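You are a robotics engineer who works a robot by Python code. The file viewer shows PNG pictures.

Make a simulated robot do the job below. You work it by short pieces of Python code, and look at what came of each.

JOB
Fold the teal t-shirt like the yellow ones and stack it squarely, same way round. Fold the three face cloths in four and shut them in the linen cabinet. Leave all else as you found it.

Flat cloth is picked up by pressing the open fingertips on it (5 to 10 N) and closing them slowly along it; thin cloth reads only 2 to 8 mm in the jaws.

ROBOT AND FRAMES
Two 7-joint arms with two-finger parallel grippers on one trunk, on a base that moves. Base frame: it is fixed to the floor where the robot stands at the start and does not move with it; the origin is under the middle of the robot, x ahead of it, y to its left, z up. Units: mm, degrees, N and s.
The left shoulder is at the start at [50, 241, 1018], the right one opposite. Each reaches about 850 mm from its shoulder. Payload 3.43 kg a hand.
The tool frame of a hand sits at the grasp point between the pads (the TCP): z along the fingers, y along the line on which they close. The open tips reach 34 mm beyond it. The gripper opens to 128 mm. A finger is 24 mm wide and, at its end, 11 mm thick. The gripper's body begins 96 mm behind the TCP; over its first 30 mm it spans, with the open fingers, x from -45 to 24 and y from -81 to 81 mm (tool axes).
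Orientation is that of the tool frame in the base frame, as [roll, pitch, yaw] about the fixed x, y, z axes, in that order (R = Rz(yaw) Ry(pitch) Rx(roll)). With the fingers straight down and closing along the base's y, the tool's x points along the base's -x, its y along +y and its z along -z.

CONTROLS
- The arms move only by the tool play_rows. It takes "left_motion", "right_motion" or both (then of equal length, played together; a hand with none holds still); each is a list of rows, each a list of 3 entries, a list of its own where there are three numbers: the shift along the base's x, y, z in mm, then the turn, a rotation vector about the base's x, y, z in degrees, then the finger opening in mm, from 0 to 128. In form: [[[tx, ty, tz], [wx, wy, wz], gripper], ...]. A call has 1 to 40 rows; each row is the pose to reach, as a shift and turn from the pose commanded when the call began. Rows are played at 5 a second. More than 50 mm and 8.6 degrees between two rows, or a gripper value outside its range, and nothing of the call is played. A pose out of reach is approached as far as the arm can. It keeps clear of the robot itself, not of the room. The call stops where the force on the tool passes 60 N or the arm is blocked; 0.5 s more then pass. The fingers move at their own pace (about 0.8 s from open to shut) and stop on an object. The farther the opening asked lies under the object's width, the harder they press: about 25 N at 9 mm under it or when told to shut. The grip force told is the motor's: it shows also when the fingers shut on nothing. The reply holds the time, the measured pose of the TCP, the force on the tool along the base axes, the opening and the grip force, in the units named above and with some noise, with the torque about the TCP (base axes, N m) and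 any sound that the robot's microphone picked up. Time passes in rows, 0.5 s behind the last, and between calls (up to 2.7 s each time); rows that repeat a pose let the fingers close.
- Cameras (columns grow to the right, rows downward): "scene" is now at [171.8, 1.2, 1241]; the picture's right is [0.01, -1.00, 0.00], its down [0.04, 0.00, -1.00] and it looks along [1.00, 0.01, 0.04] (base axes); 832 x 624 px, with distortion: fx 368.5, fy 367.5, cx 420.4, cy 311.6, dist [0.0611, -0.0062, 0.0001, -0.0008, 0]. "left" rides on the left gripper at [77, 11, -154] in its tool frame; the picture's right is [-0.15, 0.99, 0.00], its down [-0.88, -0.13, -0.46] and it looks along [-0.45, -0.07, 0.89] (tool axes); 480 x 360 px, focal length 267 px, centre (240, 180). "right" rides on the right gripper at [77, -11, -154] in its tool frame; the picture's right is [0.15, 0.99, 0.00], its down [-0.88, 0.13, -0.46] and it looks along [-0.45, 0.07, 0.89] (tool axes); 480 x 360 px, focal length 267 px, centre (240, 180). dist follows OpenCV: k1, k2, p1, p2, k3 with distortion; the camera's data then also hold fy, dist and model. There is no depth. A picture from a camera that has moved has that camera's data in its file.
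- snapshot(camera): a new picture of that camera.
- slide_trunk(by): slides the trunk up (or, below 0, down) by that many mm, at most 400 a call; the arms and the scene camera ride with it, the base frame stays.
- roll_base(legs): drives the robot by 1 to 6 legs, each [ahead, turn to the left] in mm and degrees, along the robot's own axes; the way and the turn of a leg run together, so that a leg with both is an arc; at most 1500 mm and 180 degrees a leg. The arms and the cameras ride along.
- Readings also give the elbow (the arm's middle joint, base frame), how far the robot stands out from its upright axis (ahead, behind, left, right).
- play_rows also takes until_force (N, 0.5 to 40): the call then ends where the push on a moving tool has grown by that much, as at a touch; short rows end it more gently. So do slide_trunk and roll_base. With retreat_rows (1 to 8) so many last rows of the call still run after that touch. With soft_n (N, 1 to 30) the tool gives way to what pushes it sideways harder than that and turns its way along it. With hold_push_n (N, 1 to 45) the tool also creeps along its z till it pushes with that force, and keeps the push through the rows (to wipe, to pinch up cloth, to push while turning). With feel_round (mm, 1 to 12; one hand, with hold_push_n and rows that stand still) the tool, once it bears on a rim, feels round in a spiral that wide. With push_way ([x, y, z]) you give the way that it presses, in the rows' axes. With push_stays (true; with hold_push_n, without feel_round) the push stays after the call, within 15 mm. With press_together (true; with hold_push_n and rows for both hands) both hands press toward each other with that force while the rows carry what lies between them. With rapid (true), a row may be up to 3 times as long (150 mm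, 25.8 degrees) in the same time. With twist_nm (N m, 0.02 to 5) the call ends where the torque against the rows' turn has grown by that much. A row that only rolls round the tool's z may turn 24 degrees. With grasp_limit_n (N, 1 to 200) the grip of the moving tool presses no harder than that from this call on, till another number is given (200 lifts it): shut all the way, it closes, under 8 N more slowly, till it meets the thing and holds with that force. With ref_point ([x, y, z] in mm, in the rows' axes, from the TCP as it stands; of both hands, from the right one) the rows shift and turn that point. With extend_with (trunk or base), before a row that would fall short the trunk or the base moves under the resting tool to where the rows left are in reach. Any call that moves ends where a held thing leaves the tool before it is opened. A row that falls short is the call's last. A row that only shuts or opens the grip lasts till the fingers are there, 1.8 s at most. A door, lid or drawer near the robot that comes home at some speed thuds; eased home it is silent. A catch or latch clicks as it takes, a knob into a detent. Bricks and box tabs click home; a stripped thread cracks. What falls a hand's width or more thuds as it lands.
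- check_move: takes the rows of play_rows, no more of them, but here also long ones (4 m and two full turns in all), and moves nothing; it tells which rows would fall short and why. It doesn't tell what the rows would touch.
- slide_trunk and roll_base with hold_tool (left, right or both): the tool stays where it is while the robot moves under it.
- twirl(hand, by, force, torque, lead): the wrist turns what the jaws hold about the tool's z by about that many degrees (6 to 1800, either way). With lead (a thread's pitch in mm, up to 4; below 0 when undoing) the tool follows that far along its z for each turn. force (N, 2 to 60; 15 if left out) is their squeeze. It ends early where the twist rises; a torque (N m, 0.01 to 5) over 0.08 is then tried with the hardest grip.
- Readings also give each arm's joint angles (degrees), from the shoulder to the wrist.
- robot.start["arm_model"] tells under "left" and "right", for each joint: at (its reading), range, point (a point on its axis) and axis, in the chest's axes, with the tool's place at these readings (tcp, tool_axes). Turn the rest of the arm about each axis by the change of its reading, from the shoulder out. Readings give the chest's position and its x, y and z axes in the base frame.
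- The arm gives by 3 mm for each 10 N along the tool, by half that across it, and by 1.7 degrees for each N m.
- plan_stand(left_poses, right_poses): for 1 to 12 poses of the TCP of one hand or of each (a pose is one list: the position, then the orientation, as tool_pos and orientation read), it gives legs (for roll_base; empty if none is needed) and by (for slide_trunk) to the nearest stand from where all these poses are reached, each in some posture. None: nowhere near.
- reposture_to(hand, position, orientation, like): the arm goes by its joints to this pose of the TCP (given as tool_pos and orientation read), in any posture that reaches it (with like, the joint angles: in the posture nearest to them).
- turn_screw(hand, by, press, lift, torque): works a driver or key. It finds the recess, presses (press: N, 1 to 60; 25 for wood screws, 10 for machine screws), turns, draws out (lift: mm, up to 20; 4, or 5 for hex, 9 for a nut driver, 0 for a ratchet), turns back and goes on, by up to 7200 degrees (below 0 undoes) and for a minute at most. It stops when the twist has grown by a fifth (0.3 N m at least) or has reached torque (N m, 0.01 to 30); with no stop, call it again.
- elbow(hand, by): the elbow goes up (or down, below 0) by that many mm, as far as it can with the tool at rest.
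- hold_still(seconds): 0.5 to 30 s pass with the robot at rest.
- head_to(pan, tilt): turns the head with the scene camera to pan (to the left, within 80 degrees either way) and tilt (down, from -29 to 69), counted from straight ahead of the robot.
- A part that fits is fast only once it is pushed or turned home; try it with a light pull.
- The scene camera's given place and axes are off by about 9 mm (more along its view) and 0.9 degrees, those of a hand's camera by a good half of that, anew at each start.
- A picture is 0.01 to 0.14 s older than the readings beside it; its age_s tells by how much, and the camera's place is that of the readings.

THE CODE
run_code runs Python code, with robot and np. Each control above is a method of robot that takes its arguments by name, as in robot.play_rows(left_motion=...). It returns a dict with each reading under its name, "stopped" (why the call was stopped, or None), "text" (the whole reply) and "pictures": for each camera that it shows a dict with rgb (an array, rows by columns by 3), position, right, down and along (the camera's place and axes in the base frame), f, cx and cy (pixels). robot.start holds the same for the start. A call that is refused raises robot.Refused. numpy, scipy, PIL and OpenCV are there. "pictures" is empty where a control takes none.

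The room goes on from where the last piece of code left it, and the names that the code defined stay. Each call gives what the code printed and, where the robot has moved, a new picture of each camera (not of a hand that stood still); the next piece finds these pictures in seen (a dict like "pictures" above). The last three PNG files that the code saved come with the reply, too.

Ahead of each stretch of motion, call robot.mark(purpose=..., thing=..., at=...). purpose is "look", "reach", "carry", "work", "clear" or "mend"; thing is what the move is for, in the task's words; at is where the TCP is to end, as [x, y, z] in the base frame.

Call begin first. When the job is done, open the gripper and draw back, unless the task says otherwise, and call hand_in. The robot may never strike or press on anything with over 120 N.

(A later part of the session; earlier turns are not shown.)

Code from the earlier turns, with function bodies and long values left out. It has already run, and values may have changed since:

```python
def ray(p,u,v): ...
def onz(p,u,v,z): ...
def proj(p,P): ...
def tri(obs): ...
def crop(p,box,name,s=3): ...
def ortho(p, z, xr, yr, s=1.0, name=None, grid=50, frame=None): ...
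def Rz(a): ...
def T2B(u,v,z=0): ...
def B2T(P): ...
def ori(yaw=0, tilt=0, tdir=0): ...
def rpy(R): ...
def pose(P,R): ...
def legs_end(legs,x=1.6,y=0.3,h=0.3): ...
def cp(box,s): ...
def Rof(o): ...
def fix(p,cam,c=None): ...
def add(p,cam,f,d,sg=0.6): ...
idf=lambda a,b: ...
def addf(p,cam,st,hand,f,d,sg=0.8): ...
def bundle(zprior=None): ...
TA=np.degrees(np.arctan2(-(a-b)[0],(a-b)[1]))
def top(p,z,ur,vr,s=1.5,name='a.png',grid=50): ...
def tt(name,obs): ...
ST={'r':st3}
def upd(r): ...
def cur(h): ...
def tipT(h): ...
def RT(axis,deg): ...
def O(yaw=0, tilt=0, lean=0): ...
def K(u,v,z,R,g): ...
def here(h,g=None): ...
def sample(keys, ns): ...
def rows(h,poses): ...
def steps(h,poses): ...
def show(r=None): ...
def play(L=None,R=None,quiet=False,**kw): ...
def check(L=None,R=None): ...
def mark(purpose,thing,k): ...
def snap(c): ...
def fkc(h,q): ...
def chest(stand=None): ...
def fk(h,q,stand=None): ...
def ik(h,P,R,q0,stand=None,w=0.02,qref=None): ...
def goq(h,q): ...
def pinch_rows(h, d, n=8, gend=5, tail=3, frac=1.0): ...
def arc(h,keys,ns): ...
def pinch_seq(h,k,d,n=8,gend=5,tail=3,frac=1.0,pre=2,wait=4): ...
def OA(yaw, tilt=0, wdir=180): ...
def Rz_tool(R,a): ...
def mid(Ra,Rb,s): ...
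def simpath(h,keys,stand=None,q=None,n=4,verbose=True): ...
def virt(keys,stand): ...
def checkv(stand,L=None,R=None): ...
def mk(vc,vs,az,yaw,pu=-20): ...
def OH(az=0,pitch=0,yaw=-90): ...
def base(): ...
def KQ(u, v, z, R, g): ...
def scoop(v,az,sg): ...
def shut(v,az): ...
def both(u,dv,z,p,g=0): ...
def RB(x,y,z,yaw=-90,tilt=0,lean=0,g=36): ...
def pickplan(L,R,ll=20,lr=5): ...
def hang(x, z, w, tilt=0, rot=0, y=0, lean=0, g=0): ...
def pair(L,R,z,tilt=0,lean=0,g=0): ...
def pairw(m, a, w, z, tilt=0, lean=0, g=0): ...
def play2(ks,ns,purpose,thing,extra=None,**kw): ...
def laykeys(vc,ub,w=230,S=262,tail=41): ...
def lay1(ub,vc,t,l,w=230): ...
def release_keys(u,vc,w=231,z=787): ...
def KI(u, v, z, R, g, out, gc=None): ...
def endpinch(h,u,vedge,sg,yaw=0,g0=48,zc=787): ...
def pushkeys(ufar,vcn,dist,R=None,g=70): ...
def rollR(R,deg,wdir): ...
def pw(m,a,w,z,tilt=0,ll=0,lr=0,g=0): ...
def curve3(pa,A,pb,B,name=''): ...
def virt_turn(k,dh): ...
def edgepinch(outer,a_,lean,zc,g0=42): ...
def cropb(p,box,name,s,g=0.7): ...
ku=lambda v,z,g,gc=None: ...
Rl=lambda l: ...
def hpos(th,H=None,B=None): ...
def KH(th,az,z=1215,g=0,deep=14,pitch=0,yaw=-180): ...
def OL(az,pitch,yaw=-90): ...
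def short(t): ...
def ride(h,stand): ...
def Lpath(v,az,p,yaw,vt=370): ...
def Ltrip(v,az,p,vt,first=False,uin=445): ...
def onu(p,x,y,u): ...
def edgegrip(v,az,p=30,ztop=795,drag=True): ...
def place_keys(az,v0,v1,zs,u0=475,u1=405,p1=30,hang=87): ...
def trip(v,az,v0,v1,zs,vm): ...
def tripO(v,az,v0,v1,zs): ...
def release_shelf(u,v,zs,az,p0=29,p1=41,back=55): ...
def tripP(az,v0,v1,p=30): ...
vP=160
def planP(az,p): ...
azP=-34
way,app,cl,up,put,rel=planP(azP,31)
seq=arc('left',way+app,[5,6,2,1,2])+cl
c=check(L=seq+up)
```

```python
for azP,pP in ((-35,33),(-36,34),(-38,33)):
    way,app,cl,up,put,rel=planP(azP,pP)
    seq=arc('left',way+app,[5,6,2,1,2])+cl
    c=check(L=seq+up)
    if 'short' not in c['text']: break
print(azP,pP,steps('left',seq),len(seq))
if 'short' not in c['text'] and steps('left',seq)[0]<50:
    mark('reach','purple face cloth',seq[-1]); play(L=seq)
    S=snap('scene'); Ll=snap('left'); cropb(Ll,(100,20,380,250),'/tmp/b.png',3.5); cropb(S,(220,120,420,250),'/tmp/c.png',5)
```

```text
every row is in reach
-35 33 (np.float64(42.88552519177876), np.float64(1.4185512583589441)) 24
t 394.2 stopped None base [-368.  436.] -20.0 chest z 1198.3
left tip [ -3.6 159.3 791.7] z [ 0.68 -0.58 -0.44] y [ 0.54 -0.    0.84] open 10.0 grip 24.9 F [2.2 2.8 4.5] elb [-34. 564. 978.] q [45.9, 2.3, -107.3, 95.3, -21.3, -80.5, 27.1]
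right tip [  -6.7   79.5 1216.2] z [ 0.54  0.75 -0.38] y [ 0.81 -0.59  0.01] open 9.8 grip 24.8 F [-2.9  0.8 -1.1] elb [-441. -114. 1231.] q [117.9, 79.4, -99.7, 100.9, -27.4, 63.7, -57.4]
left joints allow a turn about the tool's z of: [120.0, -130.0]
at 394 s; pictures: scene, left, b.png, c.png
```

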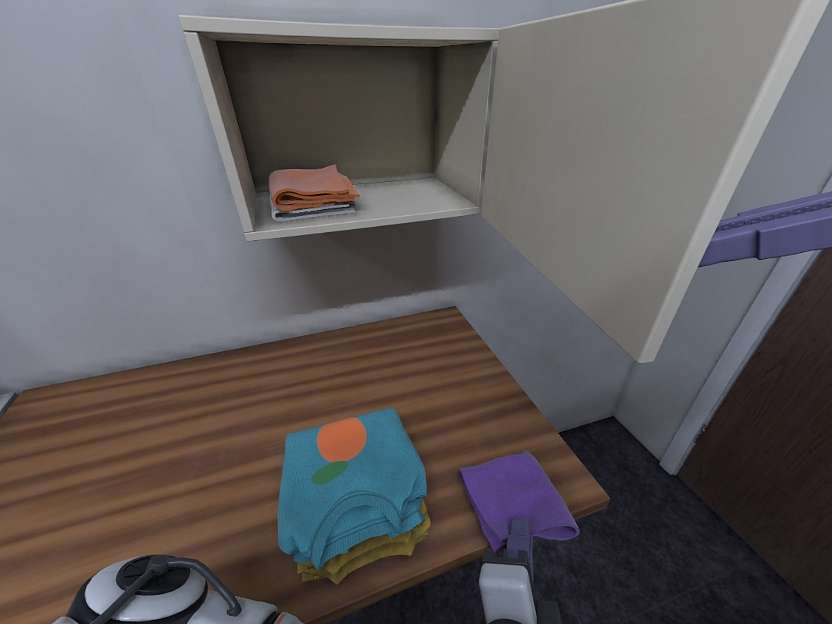

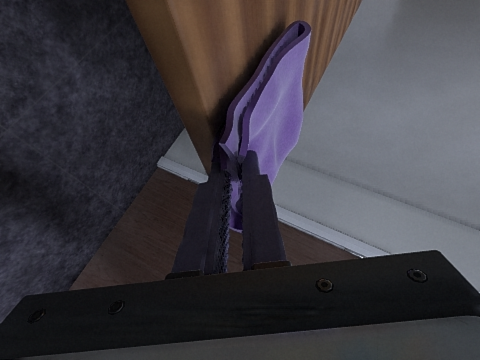

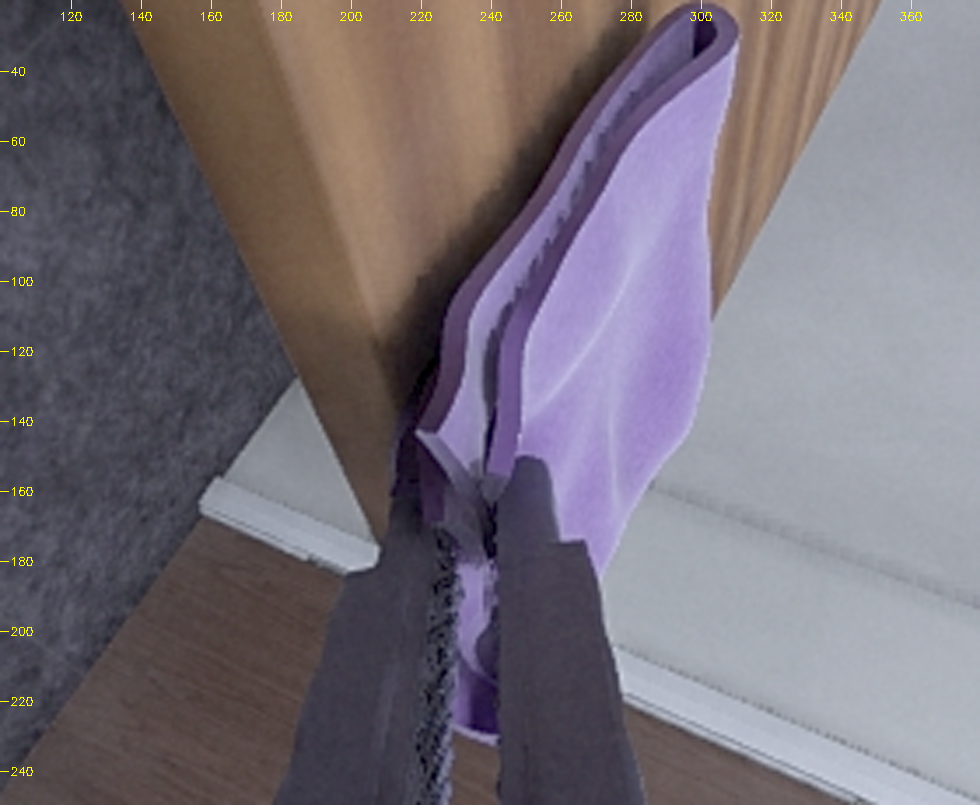

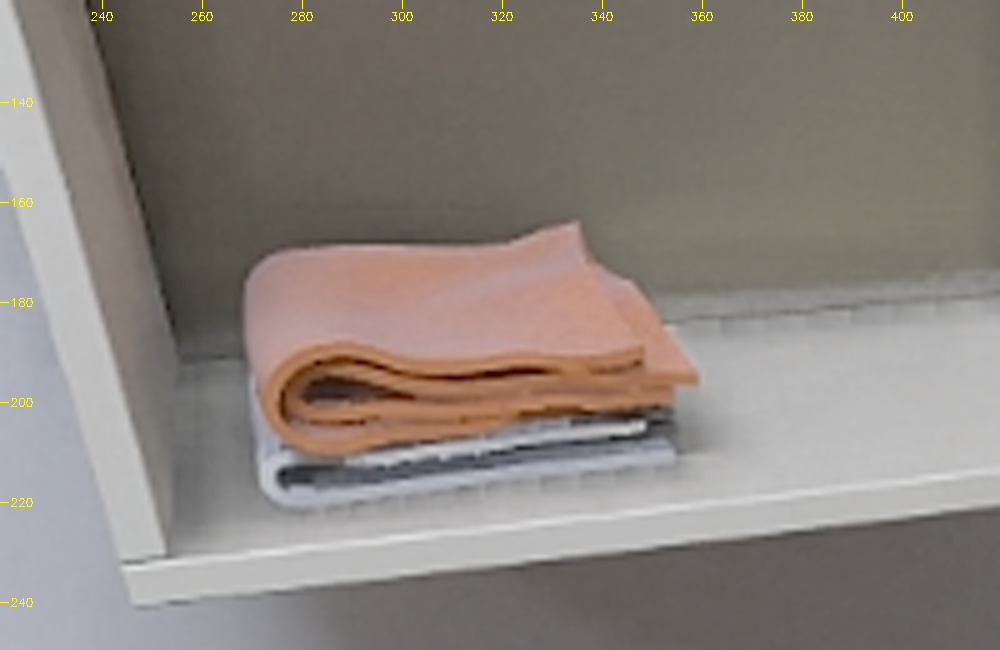

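```python
simpath('left',up)
seq=arc('left',up,[2,3,6,6])
c=check(L=seq); print(steps('left',seq))
if 'short' not in c['text'] and steps('left',seq)[0]<50:
    mark('carry','purple face cloth',rel[0]); play(L=seq)
    S=snap('scene'); Ll=snap('left'); cropb(Ll,(40,0,380,250),'/tmp/b.png',3); cropb(S,(300,80,500,260),'/tmp/c.png',5)
```

```text
left [ -3. 183. 850.] [  51.    5. -103.  102.  -16.  -82.   23.] 0.0 elb [-12. 573. 998.] wr [-166.  318.  955.]
left [ 65. 200. 923.] [ 60.  13. -99. 109. -11. -81.  17.] 0.0 elb [  27.  602. 1042.] wr [-107.  335. 1010.]
left [ 173.  235. 1076.] [ 76.  26. -92. 115.  -5. -74.   6.] 0.0 elb [  65.  659. 1130.] wr [ -16.  370. 1116.]
left [ 247.  255. 1265.] [ 95.  31. -84. 107.  11. -62.  -8.] 0.0 elb [  69.  687. 1224.] wr [  54.  390. 1265.]
every row is in reach
(np.float64(35.63539494808318), np.float64(2.5000000000000155))
t 398.0 stopped None base [-368.  436.] -20.0 chest z 1197.1
left tip [ 274.5  235.8 1265.2] z [ 0.82 -0.57 -0.  ] y [ 0. -0.  1.] open 9.8 grip 23.7 F [ 2.9  2.5 -0.2] elb [  70.  686. 1226.] q [95.5, 31.2, -83.8, 107.5, 11.3, -62.7, -8.2]
right tip [  -6.7   79.5 1216.2] z [ 0.54  0.75 -0.38] y [ 0.81 -0.59  0.01] open 9.8 grip 24.8 F [-3.6  0.9 -1.1] elb [-441. -114. 1230.] q [118.0, 79.3, -99.6, 100.8, -27.4, 63.8, -57.3]
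left joints allow a turn about the tool's z of: [230.0, -210.0]
at 398 s; pictures: scene, left, b.png, c.png
```

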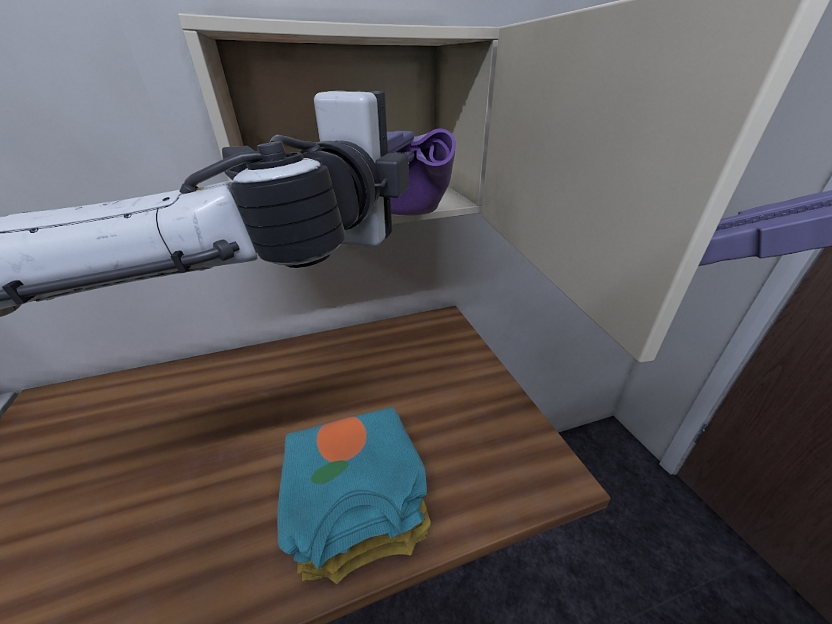

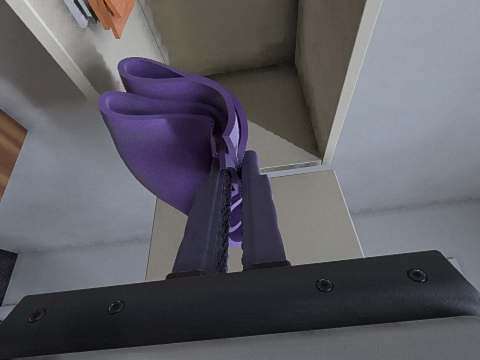

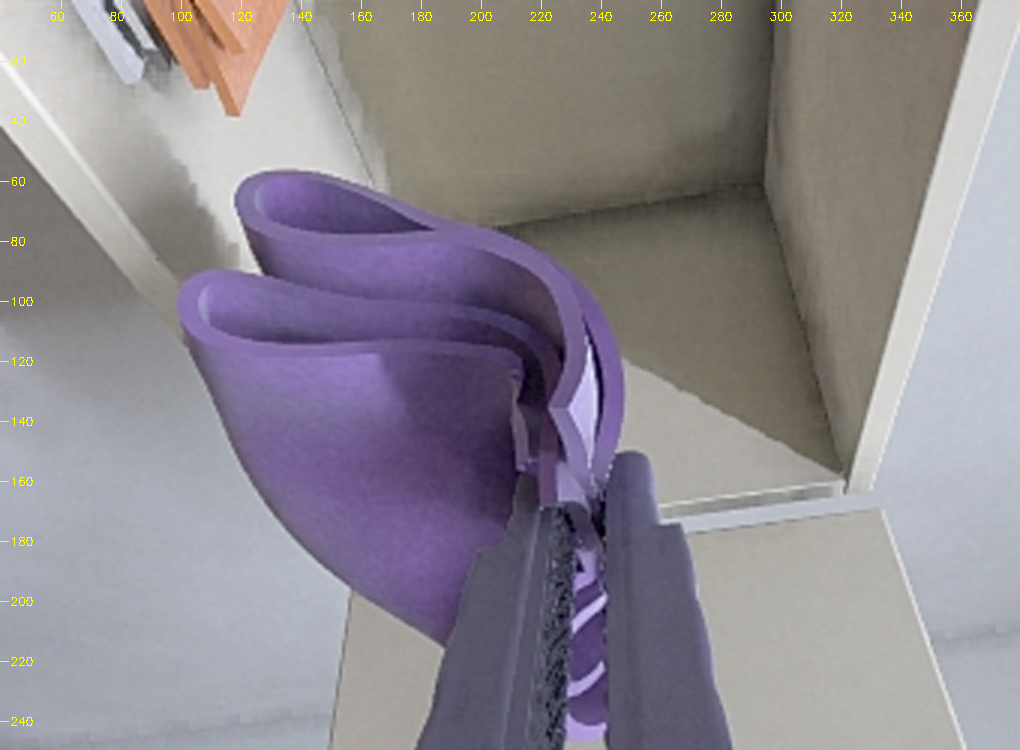

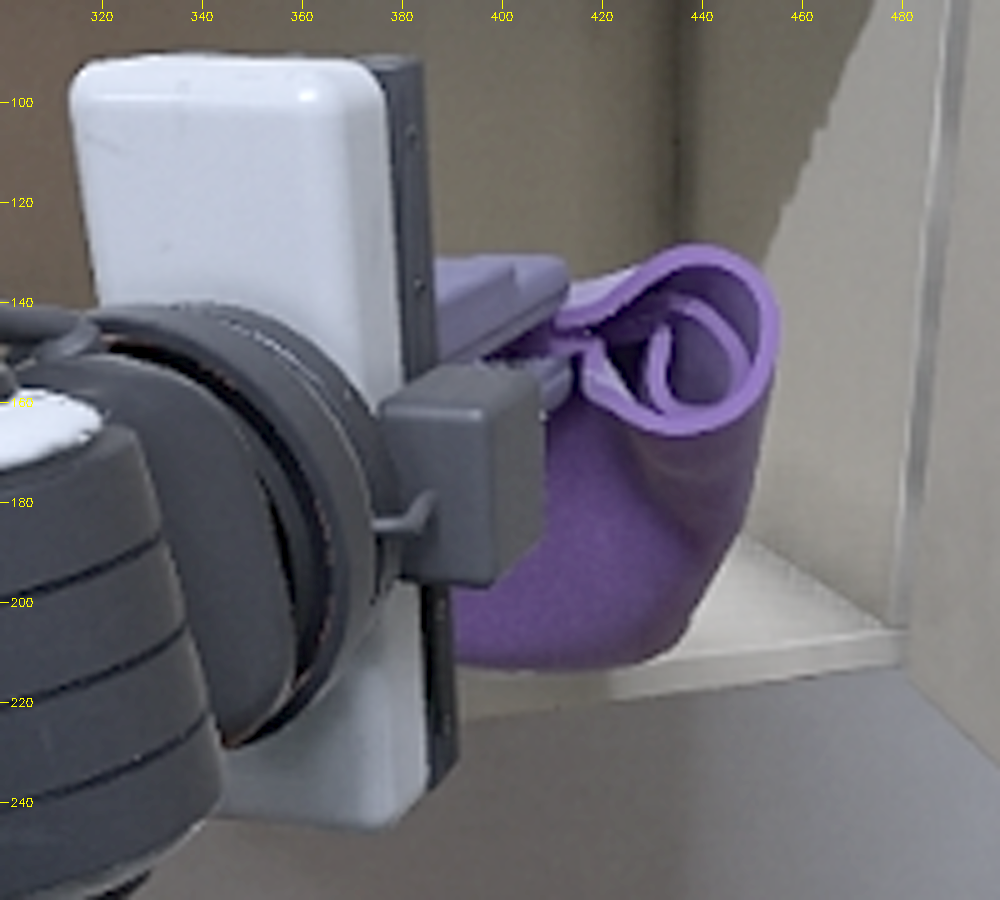

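```python
seq=arc('left',[K(350,226,1273,OH(azP,0),0)]+put,[2,4,2,2,2,2])
c=check(L=seq+rel); print(steps('left',seq))
if 'short' not in c['text'] and steps('left',seq)[0]<50:
    mark('carry','purple face cloth',rel[0]); play(L=seq)
    S=snap('scene'); Ll=snap('left'); cropb(Ll,(100,0,380,250),'/tmp/b.png',3.5); cropb(S,(300,120,500,250),'/tmp/c.png',5)
```

```text
every row is in reach
(np.float64(43.16814770180475), np.float64(4.500000000000019))
t 402.5 stopped None base [-368.  436.] -20.0 chest z 1198.6
left tip [ 407.9  200.  1164.6] z [ 0.72 -0.58 -0.39] y [0.48 0.   0.88] open 9.8 grip 24.3 F [2.5 3.5 1.2] elb [  69.  617. 1244.] q [98.8, 18.2, -91.9, 62.6, 56.1, -37.4, -27.0]
right tip [  -6.7   79.5 1216.2] z [ 0.54  0.75 -0.38] y [ 0.81 -0.59  0.01] open 9.8 grip 24.6 F [-2.9  1.  -1.1] elb [-441. -114. 1231.] q [117.8, 79.4, -99.7, 100.9, -27.4, 63.7, -57.5]
left joints allow a turn about the tool's z of: [170.0, -250.0]
at 402 s; pictures: scene, left, b.png, c.png
```

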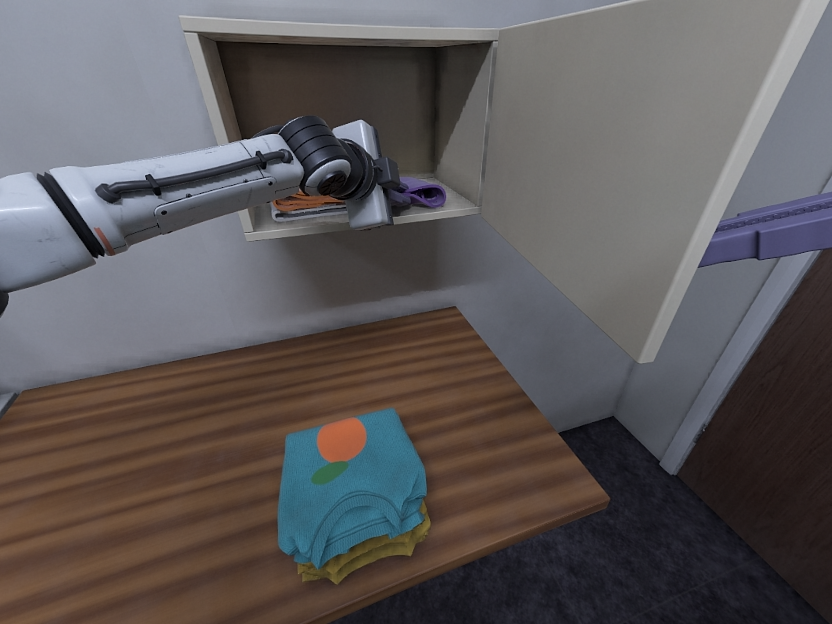

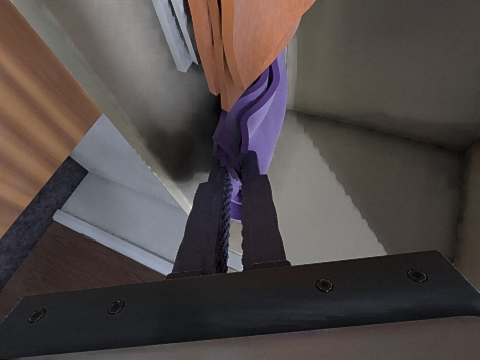

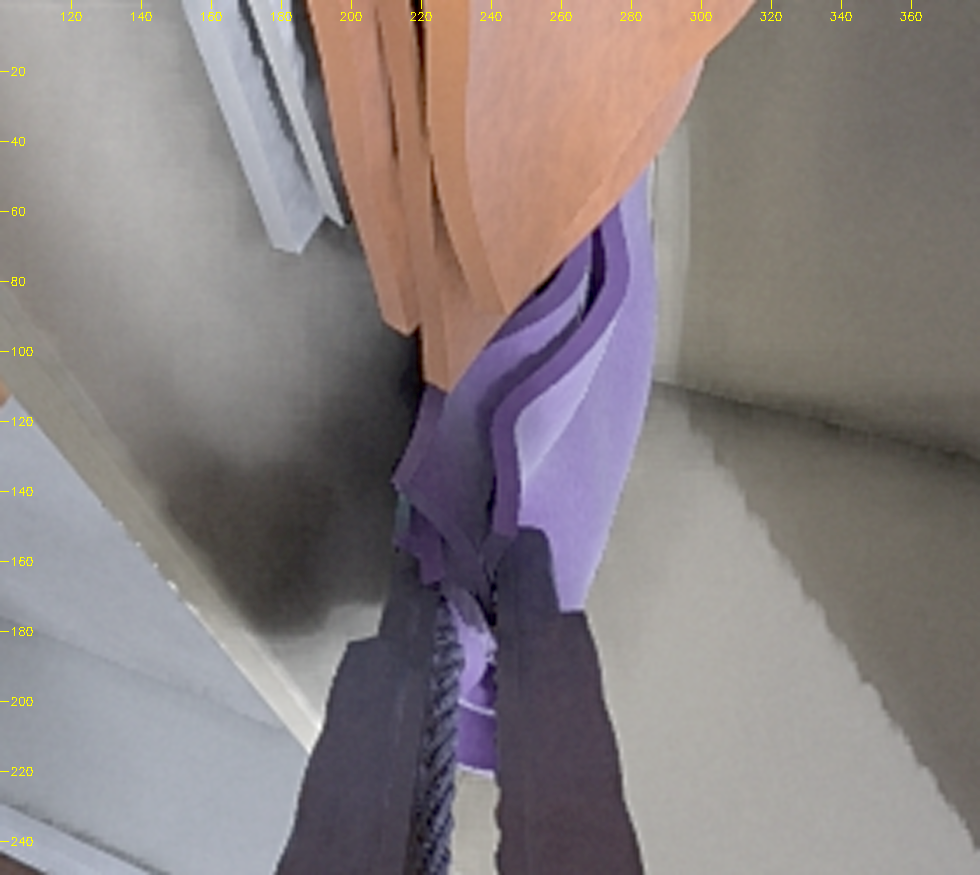

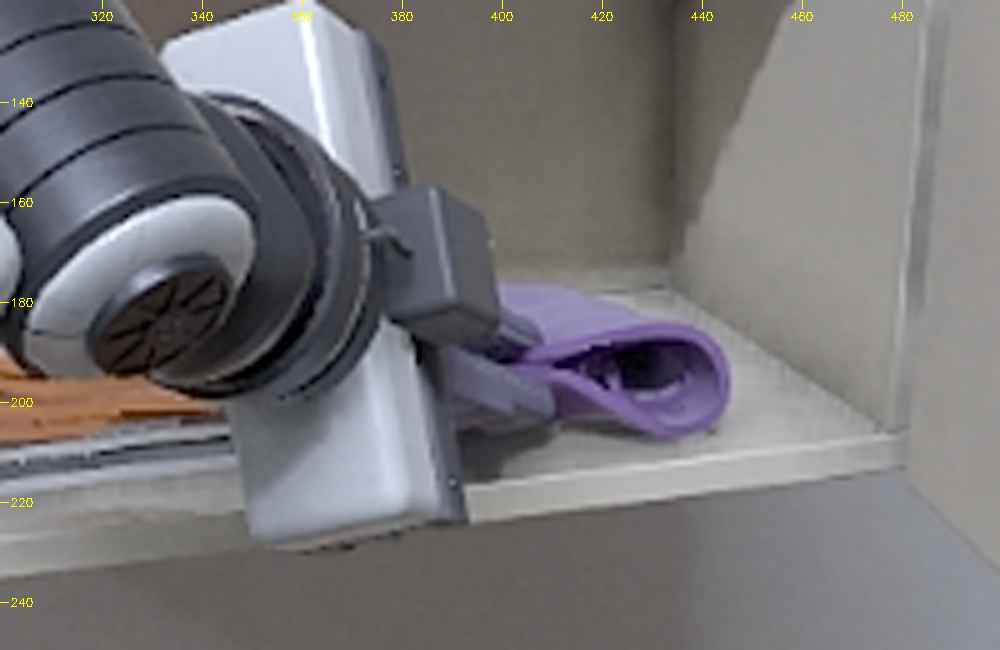

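```python
seq=arc('left',[K(438,198,1164.5,OH(azP,29),0)],[3])+release_shelf(435.5,198,1146,azP,p1=40)
seq+=sample([seq[-1],K(290,290,1160,OH(-32,36),48),K(230,520,1090,OH(-22,32),48),K(215,700,1060,OH(-15,30),48)],[3,6,5])
c=check(L=seq); print(steps('left',seq),len(seq))
if 'short' not in c['text'] and steps('left',seq)[0]<50:
    mark('carry','purple face cloth',seq[2]); play(L=seq[:3],quiet=True)
    mark('clear','purple face cloth',seq[-1]); play(L=seq[3:])
    S=snap('scene'); Ll=snap('left'); cropb(S,(240,130,500,250),'/tmp/c.png',4)
```

```text
every row is in reach
(np.float64(42.27470945163886), np.float64(4.0000000000000036)) 25
t 408.4 stopped None base [-368.  436.] -20.0 chest z 1200.1
left tip [ 215.3  700.6 1059.4] z [ 0.84 -0.26 -0.48] y [ 0.5  -0.    0.87] open 46.4 grip 0.0 F [1.2 0.7 1.1] elb [-247.  955. 1171.] q [102.1, 116.2, -101.1, 137.3, 52.2, -40.1, -41.9]
right tip [  -6.7   79.3 1216.3] z [ 0.55  0.75 -0.38] y [ 0.81 -0.59  0.01] open 9.8 grip 25.2 F [-3.1  1.3 -1.6] elb [-442. -114. 1232.] q [117.6, 79.6, -99.8, 101.1, -27.4, 63.4, -57.7]
left joints allow a turn about the tool's z of: [260.0, -240.0]
at 408 s; pictures: scene, left, c.png
```

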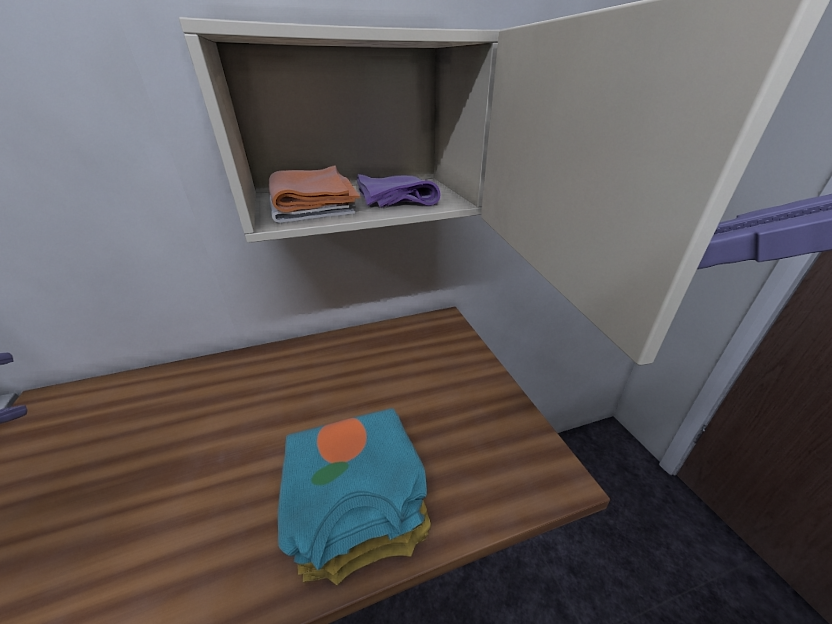

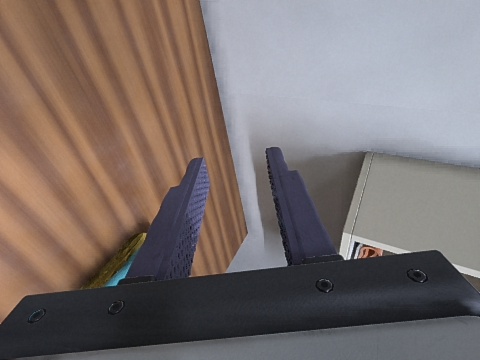

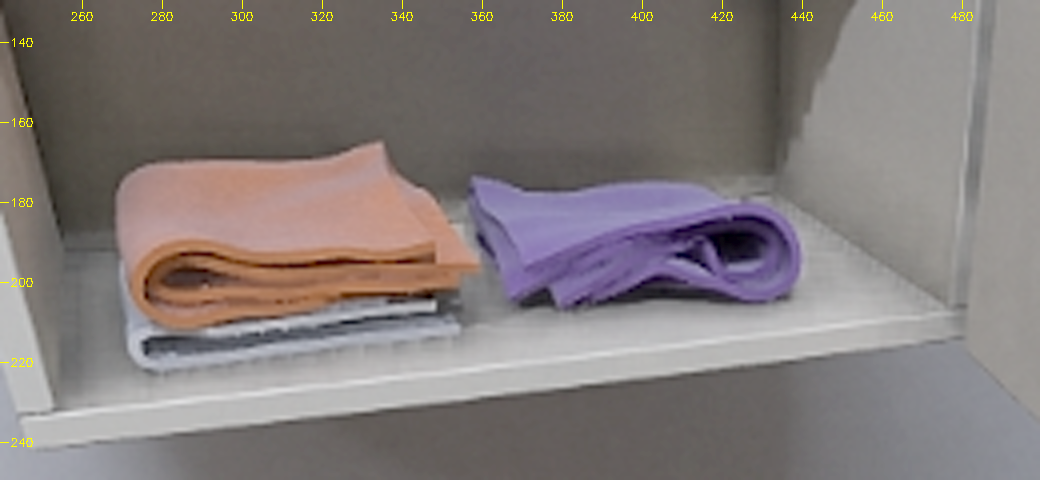

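```python
ims=[snap('scene')['rgb'].astype(float) for _ in range(6)]
Sa=dict(S); Sa['rgb']=np.mean(ims,0).astype('uint8')
cropb(Sa,(345,160,455,220),'/tmp/a.png',10,0.6); cropb(Sa,(260,155,370,230),'/tmp/b.png',9,0.7)
for n,px,u in (('spine top',(428,179.5),400),('spine bottom',(430,205),400),('spine right',(440,193),400),('left near top',(371,196),405),('left near inner',(367,204),405),('bottom left',(380,206),400),('arch',(406,197),400),('far left',(358,174),535)):
    print(n,onu(S,*px,u).round(0))
print(B2T(onz(S,430,205,1145)).round(0),B2T(onz(S,380,206.5,1145)).round(0),B2T(onz(S,278,222,1145)).round(0),B2T(onz(S,354,213,1145)).round(0),B2T(onz(S,400,217,1145)).round(0))
```

```text
spine top [ 400.  156. 1188.]
spine bottom [ 400.  151. 1144.]
spine right [ 400.  133. 1163.]
left near top [ 405.  256. 1169.]
left near inner [ 405.  264. 1156.]
bottom left [ 400.  243. 1152.]
arch [ 400.  196. 1163.]
far left [ 535.  251. 1174.]
[ 396.  153. 1145.] [ 418.  239. 1145.] [ 395.  410. 1145.] [ 400.  289. 1145.] [ 355.  221. 1145.]
at 408 s; pictures: a.png, b.png
```

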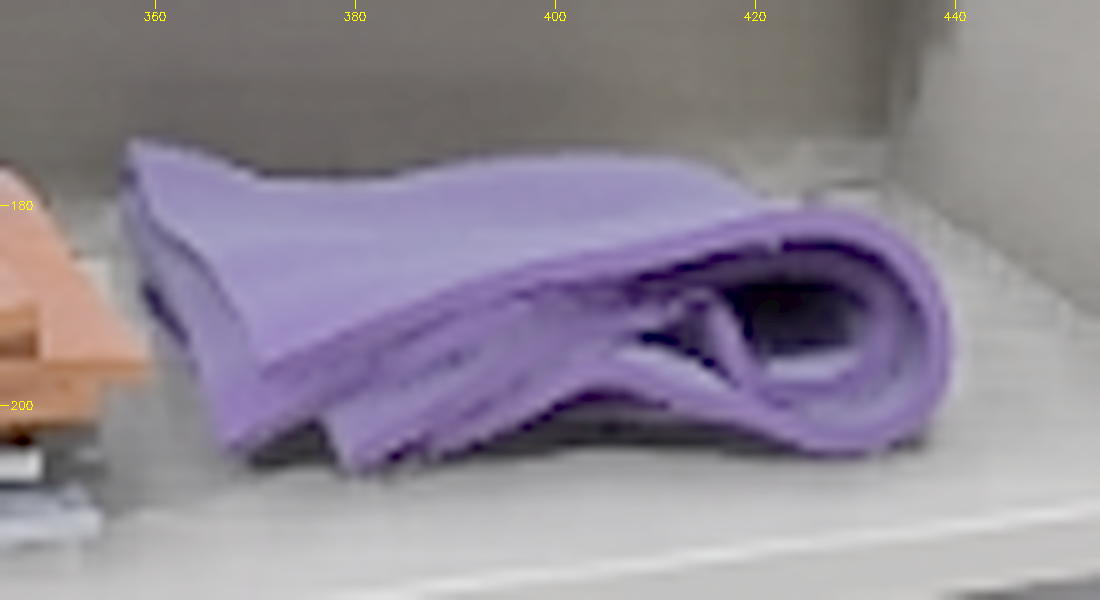

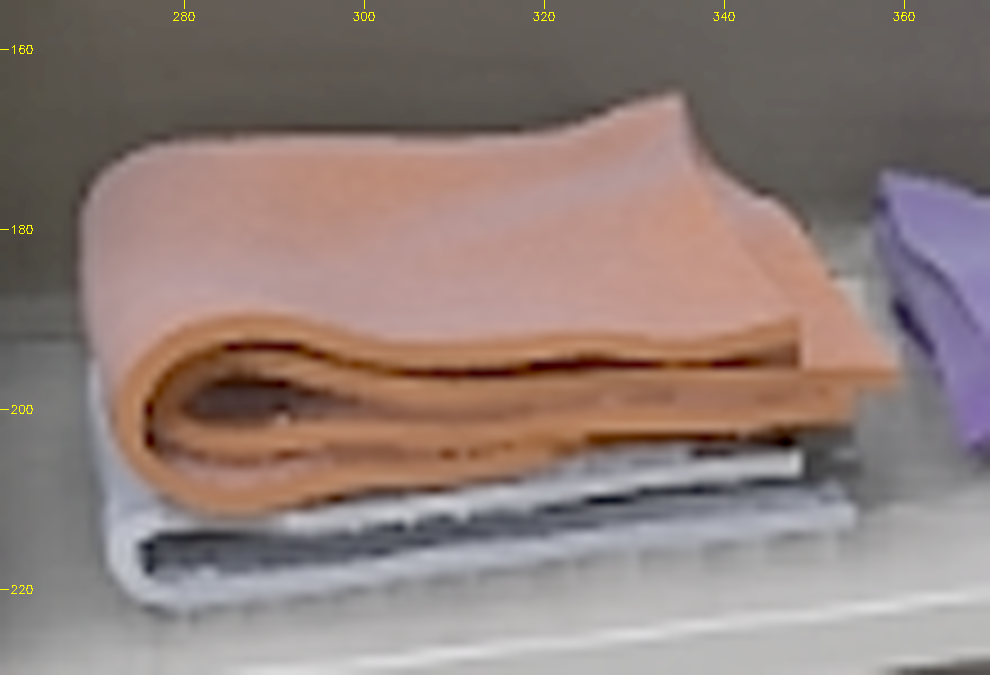

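```python
for yaw in (-180,0):
  for az,p in ((-25,7),(-30,7),(-25,12)):
    Rp=OL(az,p,yaw)
    ks=[K(250,520,1130,OL(-22,25,-90+(yaw+90)*0.4),40),K(310,270,1215,OL(az,10,yaw),30),K(442,166,1215,Rp,30),K(442,166,1173,Rp,30),K(440,167,1210,Rp,30),K(310,270,1215,Rp,30),K(230,700,1100,OL(-15,25,yaw),48)]
    print(yaw,az,p,short(robot.check_move(left_motion=rows('left',ks))['text']))
Rp=OL(-25,7,-180); simpath('left',[K(250,520,1130,OL(-22,25,-126),40),K(310,270,1215,OL(-25,10,-180),30),K(442,166,1215,Rp,30),K(442,166,1173,Rp,30)]); print(Rz(-TA)@Rp)
```

```text
-180 -25 7 every row is in reach
-180 -30 7 every row is in reach
-180 -25 12 every row is in reach
0 -25 7 every row is in reach
0 -30 7 every row is in reach
0 -25 12 every row is in reach
left [ 221.  532. 1144.] [107.  78. -97. 136.  40. -61. -56.] 0.0 elb [ -60.  900. 1221.] wr [  23.  612. 1244.]
left [ 280.  284. 1221.] [ 113.   29. -106.  104.   25.  -65.  -85.] 0.0 elb [  54.  680. 1303.] wr [  69.  382. 1262.]
left [ 411.  180. 1219.] [ 102.    3. -107.   49.   26.  -38.  -93.] 0.0 elb [  48.  539. 1260.] wr [ 199.  279. 1248.]
left [ 411.  180. 1177.] [  98.    3. -108.   50.   19.  -39.  -87.] 0.0 elb [  52.  539. 1239.] wr [ 199.  279. 1206.]
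[[ 0.11  -0.423  0.9  ]
 [-0.052 -0.906 -0.419]
 [ 0.993  0.    -0.122]]
at 408 s; pictures: scene
```

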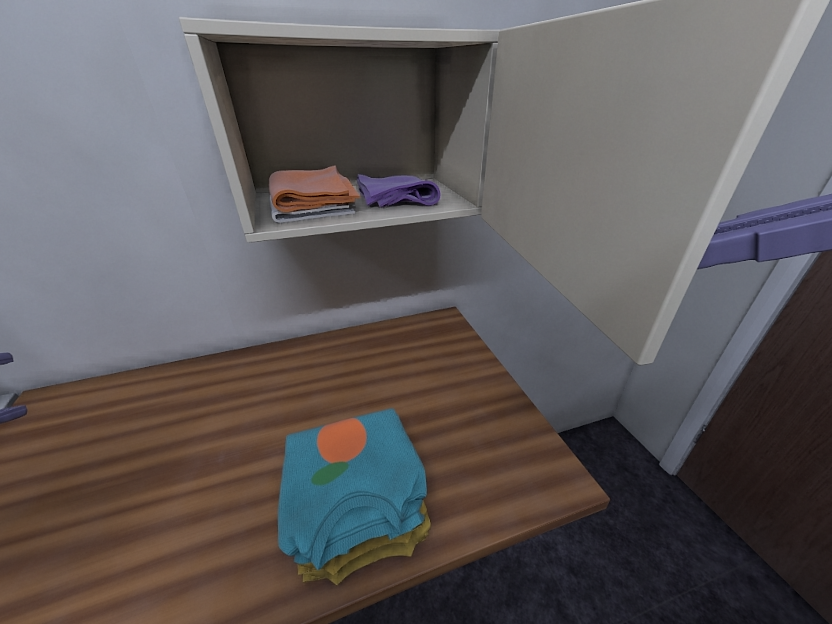

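```python
Rp=OL(-25,7,-180)
ks=[K(250,520,1130,OL(-22,25,-126),40),K(310,270,1212,OL(-25,10,-178),30),K(442,164,1210,Rp,30)]
seq=arc('left',ks,[6,8,4]); c=check(L=seq); print(steps('left',seq))
if 'short' not in c['text'] and steps('left',seq)[0]<50 and steps('left',seq)[1]<8.6:
    mark('mend','purple face cloth',K(442,164,1174,Rp,30)); play(L=seq)
    S=snap('scene'); Ll=snap('left'); cropb(Ll,(60,60,420,270),'/tmp/b.png',3,0.6); top(Ll,1168,(360,570),(70,300),s=4,name='/tmp/a.png',grid=20)
```

```text
every row is in reach
(np.float64(49.087549229372506), np.float64(7.8170535538884875))
t 412.5 stopped None base [-368.  436.] -20.0 chest z 1198.8
left tip [ 441.6  163.1 1209.5] z [ 0.9  -0.42 -0.12] y [-0.42 -0.91 -0.  ] open 31.5 grip 0.0 F [4.2 3.5 2.1] elb [  49.  536. 1252.] q [100.8, 2.5, -104.9, 48.0, 24.5, -38.9, -93.4]
right tip [  -6.7   79.8 1216.2] z [ 0.55  0.75 -0.38] y [ 0.81 -0.59  0.01] open 9.8 grip 25.2 F [-2.8  1.6 -2.1] elb [-441. -114. 1231.] q [117.8, 79.4, -99.7, 100.9, -27.4, 63.6, -57.5]
left joints allow a turn about the tool's z of: [100.0, -270.0]
at 412 s; pictures: scene, left, b.png, a.png
```

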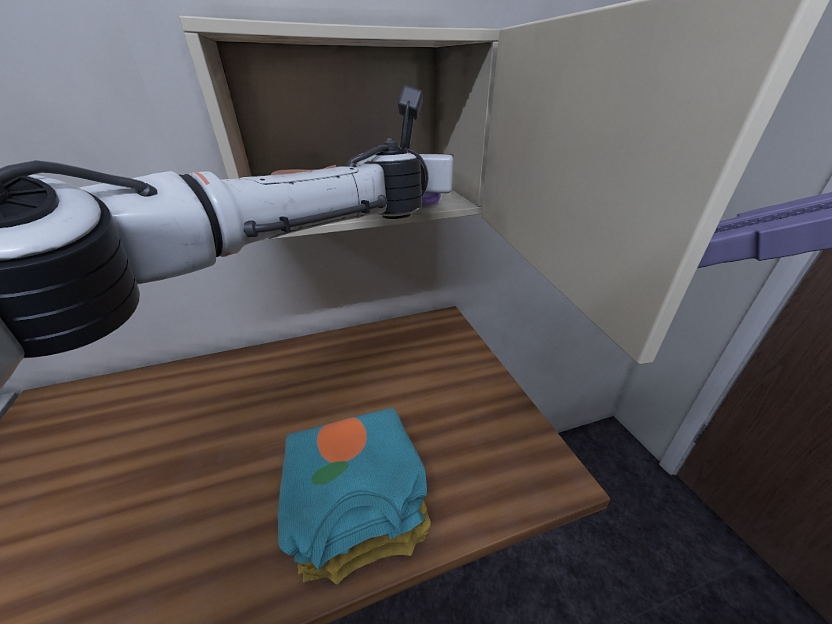

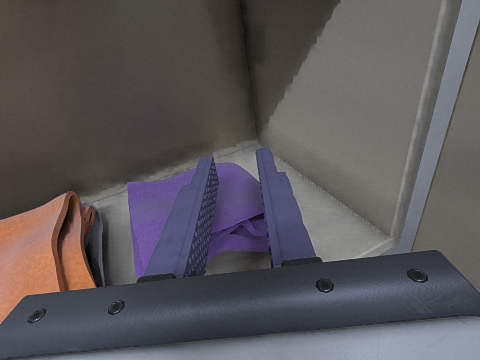

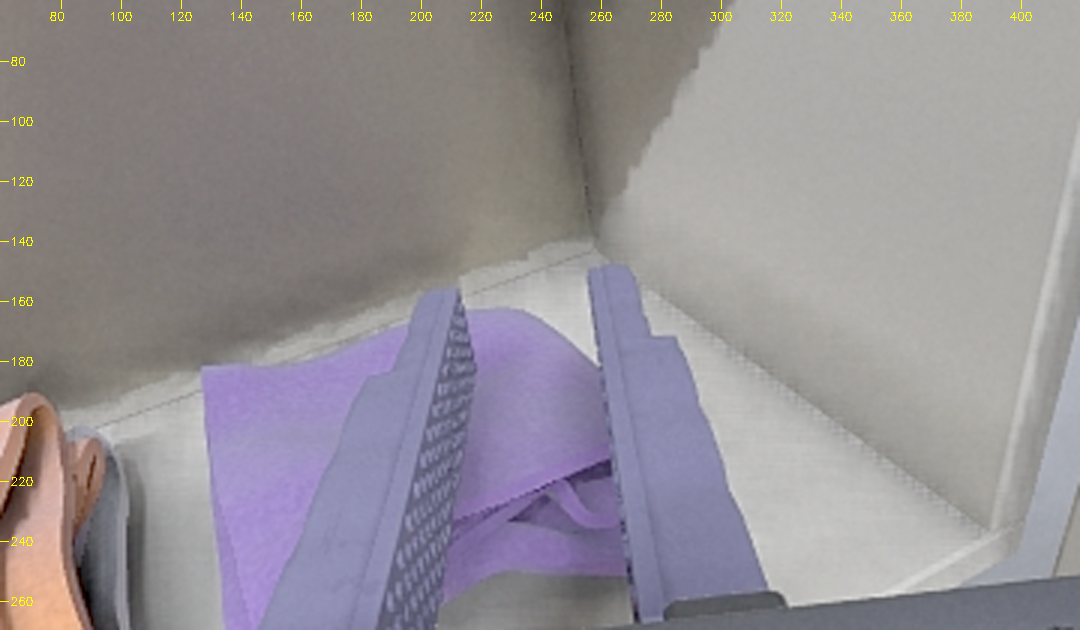

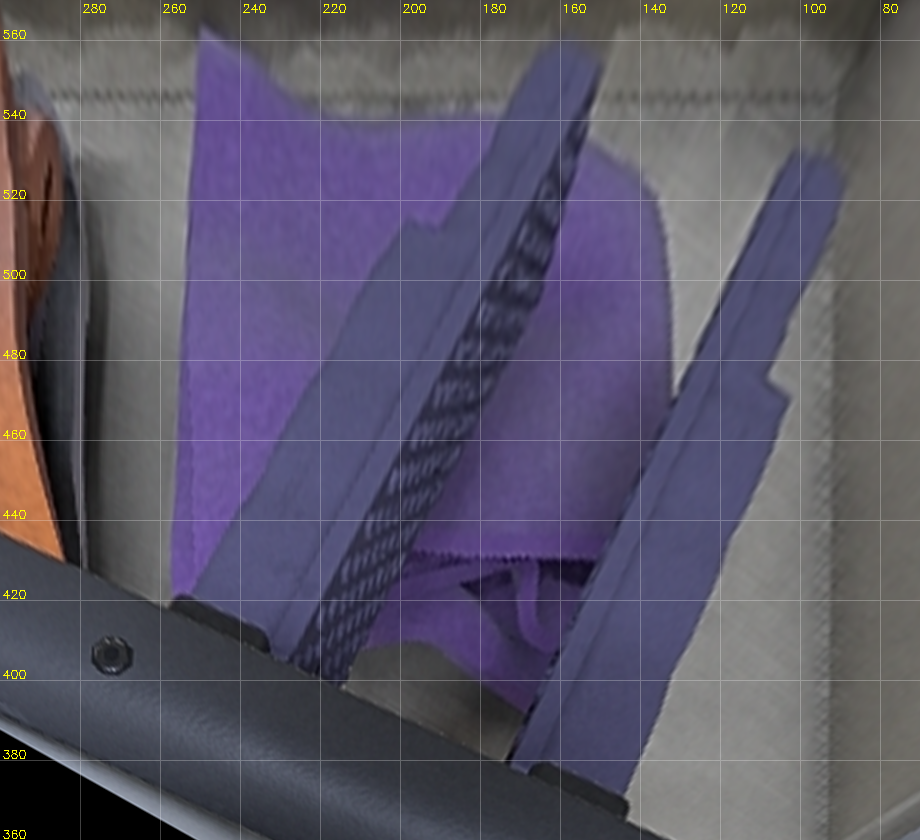

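```python
Rp=OL(-25,6,-180)
seq=[K(459,162,1204,Rp,30)]+[K(459,162,z,Rp,30) for z in (1194,1185,1178,1173)]
c=check(L=seq)
if 'short' not in c['text']:
    mark('mend','purple face cloth',seq[-1]); play(L=seq[:2],quiet=True); play(L=seq[2:],until_force=10)
    La=snap('left')
    seq=[K(459,162,1190,Rp,30),K(455,164,1212,Rp,30),K(425,178,1222,Rp,32),K(385,200,1222,Rp,36)]
    play(L=seq)
    S=snap('scene'); Ll=snap('left'); cropb(La,(60,60,420,270),'/tmp/a.png',3,0.6); cropb(Ll,(20,40,380,270),'/tmp/b.png',3,0.6)
```

```text
every row is in reach
t 414.8 stopped None base [-368.  436.] -20.0 chest z 1198.9
left tip [ 458.8  161.7 1173.9] z [ 0.9  -0.43 -0.1 ] y [-0.43 -0.9  -0.  ] open 27.6 grip 0.3 F [1.2 2.8 3.5] elb [  48.  524. 1224.] q [95.7, 0.5, -105.3, 41.4, 16.9, -34.0, -88.4]
right tip [  -6.7   79.5 1216.2] z [ 0.54  0.75 -0.38] y [ 0.81 -0.59  0.01] open 9.8 grip 25.4 F [-2.2  1.4 -2.1] elb [-441. -114. 1232.] q [117.8, 79.4, -99.7, 100.9, -27.4, 63.7, -57.5]
left joints allow a turn about the tool's z of: [110.0, -270.0]
t 416.1 stopped None base [-368.  436.] -20.0 chest z 1199.5
left tip [ 384.5  200.4 1221.8] z [ 0.9  -0.42 -0.1 ] y [-0.42 -0.91  0.01] open 35.5 grip 0.1 F [3.1 3.1 1.1] elb [  61.  602. 1277.] q [105.6, 14.9, -104.8, 75.8, 20.2, -52.7, -86.4]
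right tip [  -6.7   79.5 1216.2] z [ 0.54  0.75 -0.38] y [ 0.81 -0.59  0.01] open 9.8 grip 24.9 F [-2.4  1.9 -1.5] elb [-441. -114. 1232.] q [117.7, 79.5, -99.7, 101.0, -27.4, 63.6, -57.6]
left joints allow a turn about the tool's z of: [120.0, -260.0]
at 416 s; pictures: scene, left, a.png, b.png
```

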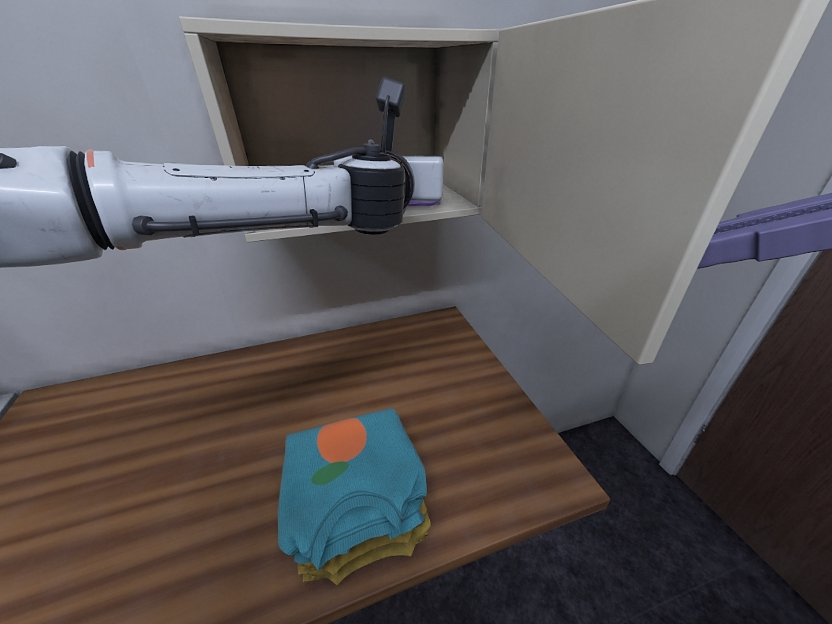

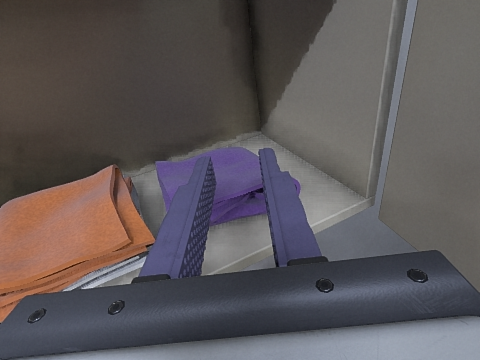

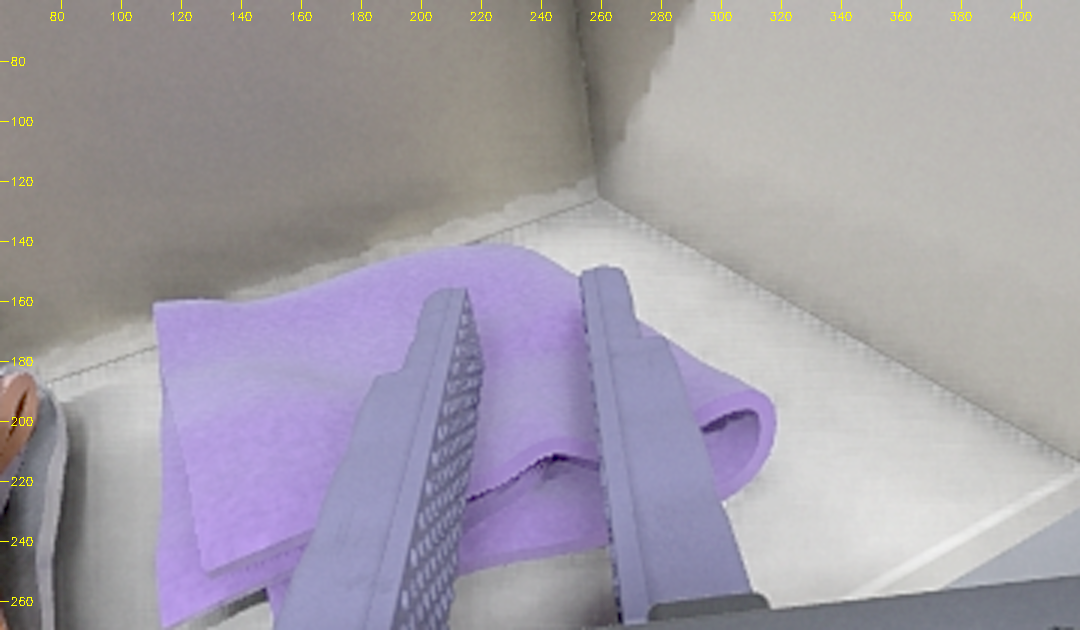

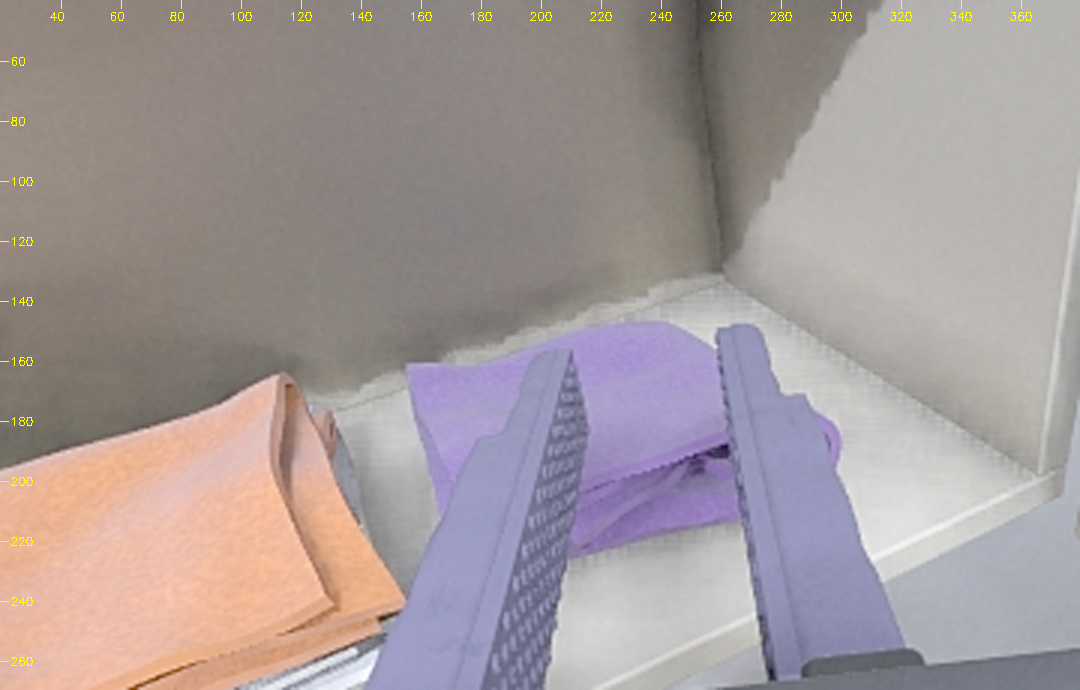

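```python
ks=[K(300,290,1205,OL(-25,10,-180),40),K(245,520,1140,OL(-20,24,-180),46),K(225,700,1090,OL(-15,28,-180),50)]
seq=arc('left',ks,[3,6,5]); c=check(L=seq); print(steps('left',seq))
if 'short' not in c['text'] and steps('left',seq)[0]<50:
    mark('clear','purple face cloth',seq[-1]); play(L=seq)
    ims=[snap('scene') for _ in range(5)]; S=ims[-1]; Sa=dict(S); Sa['rgb']=np.mean([i['rgb'].astype(float) for i in ims],0).astype('uint8')
    cropb(Sa,(250,150,470,240),'/tmp/a.png',5,0.65); cropb(Sa,(260,395,450,600),'/tmp/b.png',4.5,0.9)
    print(tipT('right'),ST['r']['right_force'])
```

```text
every row is in reach
(np.float64(44.64178755440114), np.float64(2.476979987236903))
t 419.4 stopped None base [-368.  436.] -20.0 chest z 1198.9
left tip [ 225.   699.7 1089.9] z [ 0.85 -0.23 -0.47] y [-0.26 -0.97 -0.  ] open 49.6 grip 0.1 F [2.5 1.4 0.7] elb [-226.  950. 1138.] q [119.7, 114.5, -107.7, 137.1, 55.6, -51.8, -143.2]
right tip [  -6.7   79.3 1216.3] z [ 0.55  0.75 -0.38] y [ 0.81 -0.59  0.01] open 9.8 grip 25.2 F [-2.5  1.4 -1.6] elb [-441. -114. 1231.] q [117.7, 79.5, -99.7, 101.0, -27.4, 63.5, -57.5]
left joints allow a turn about the tool's z of: [30.0, -330.0]
[  -6.728   79.25  1216.255] [-2.1, 1.9, -1.6]
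at 419 s; pictures: scene, left, a.png, b.png
```

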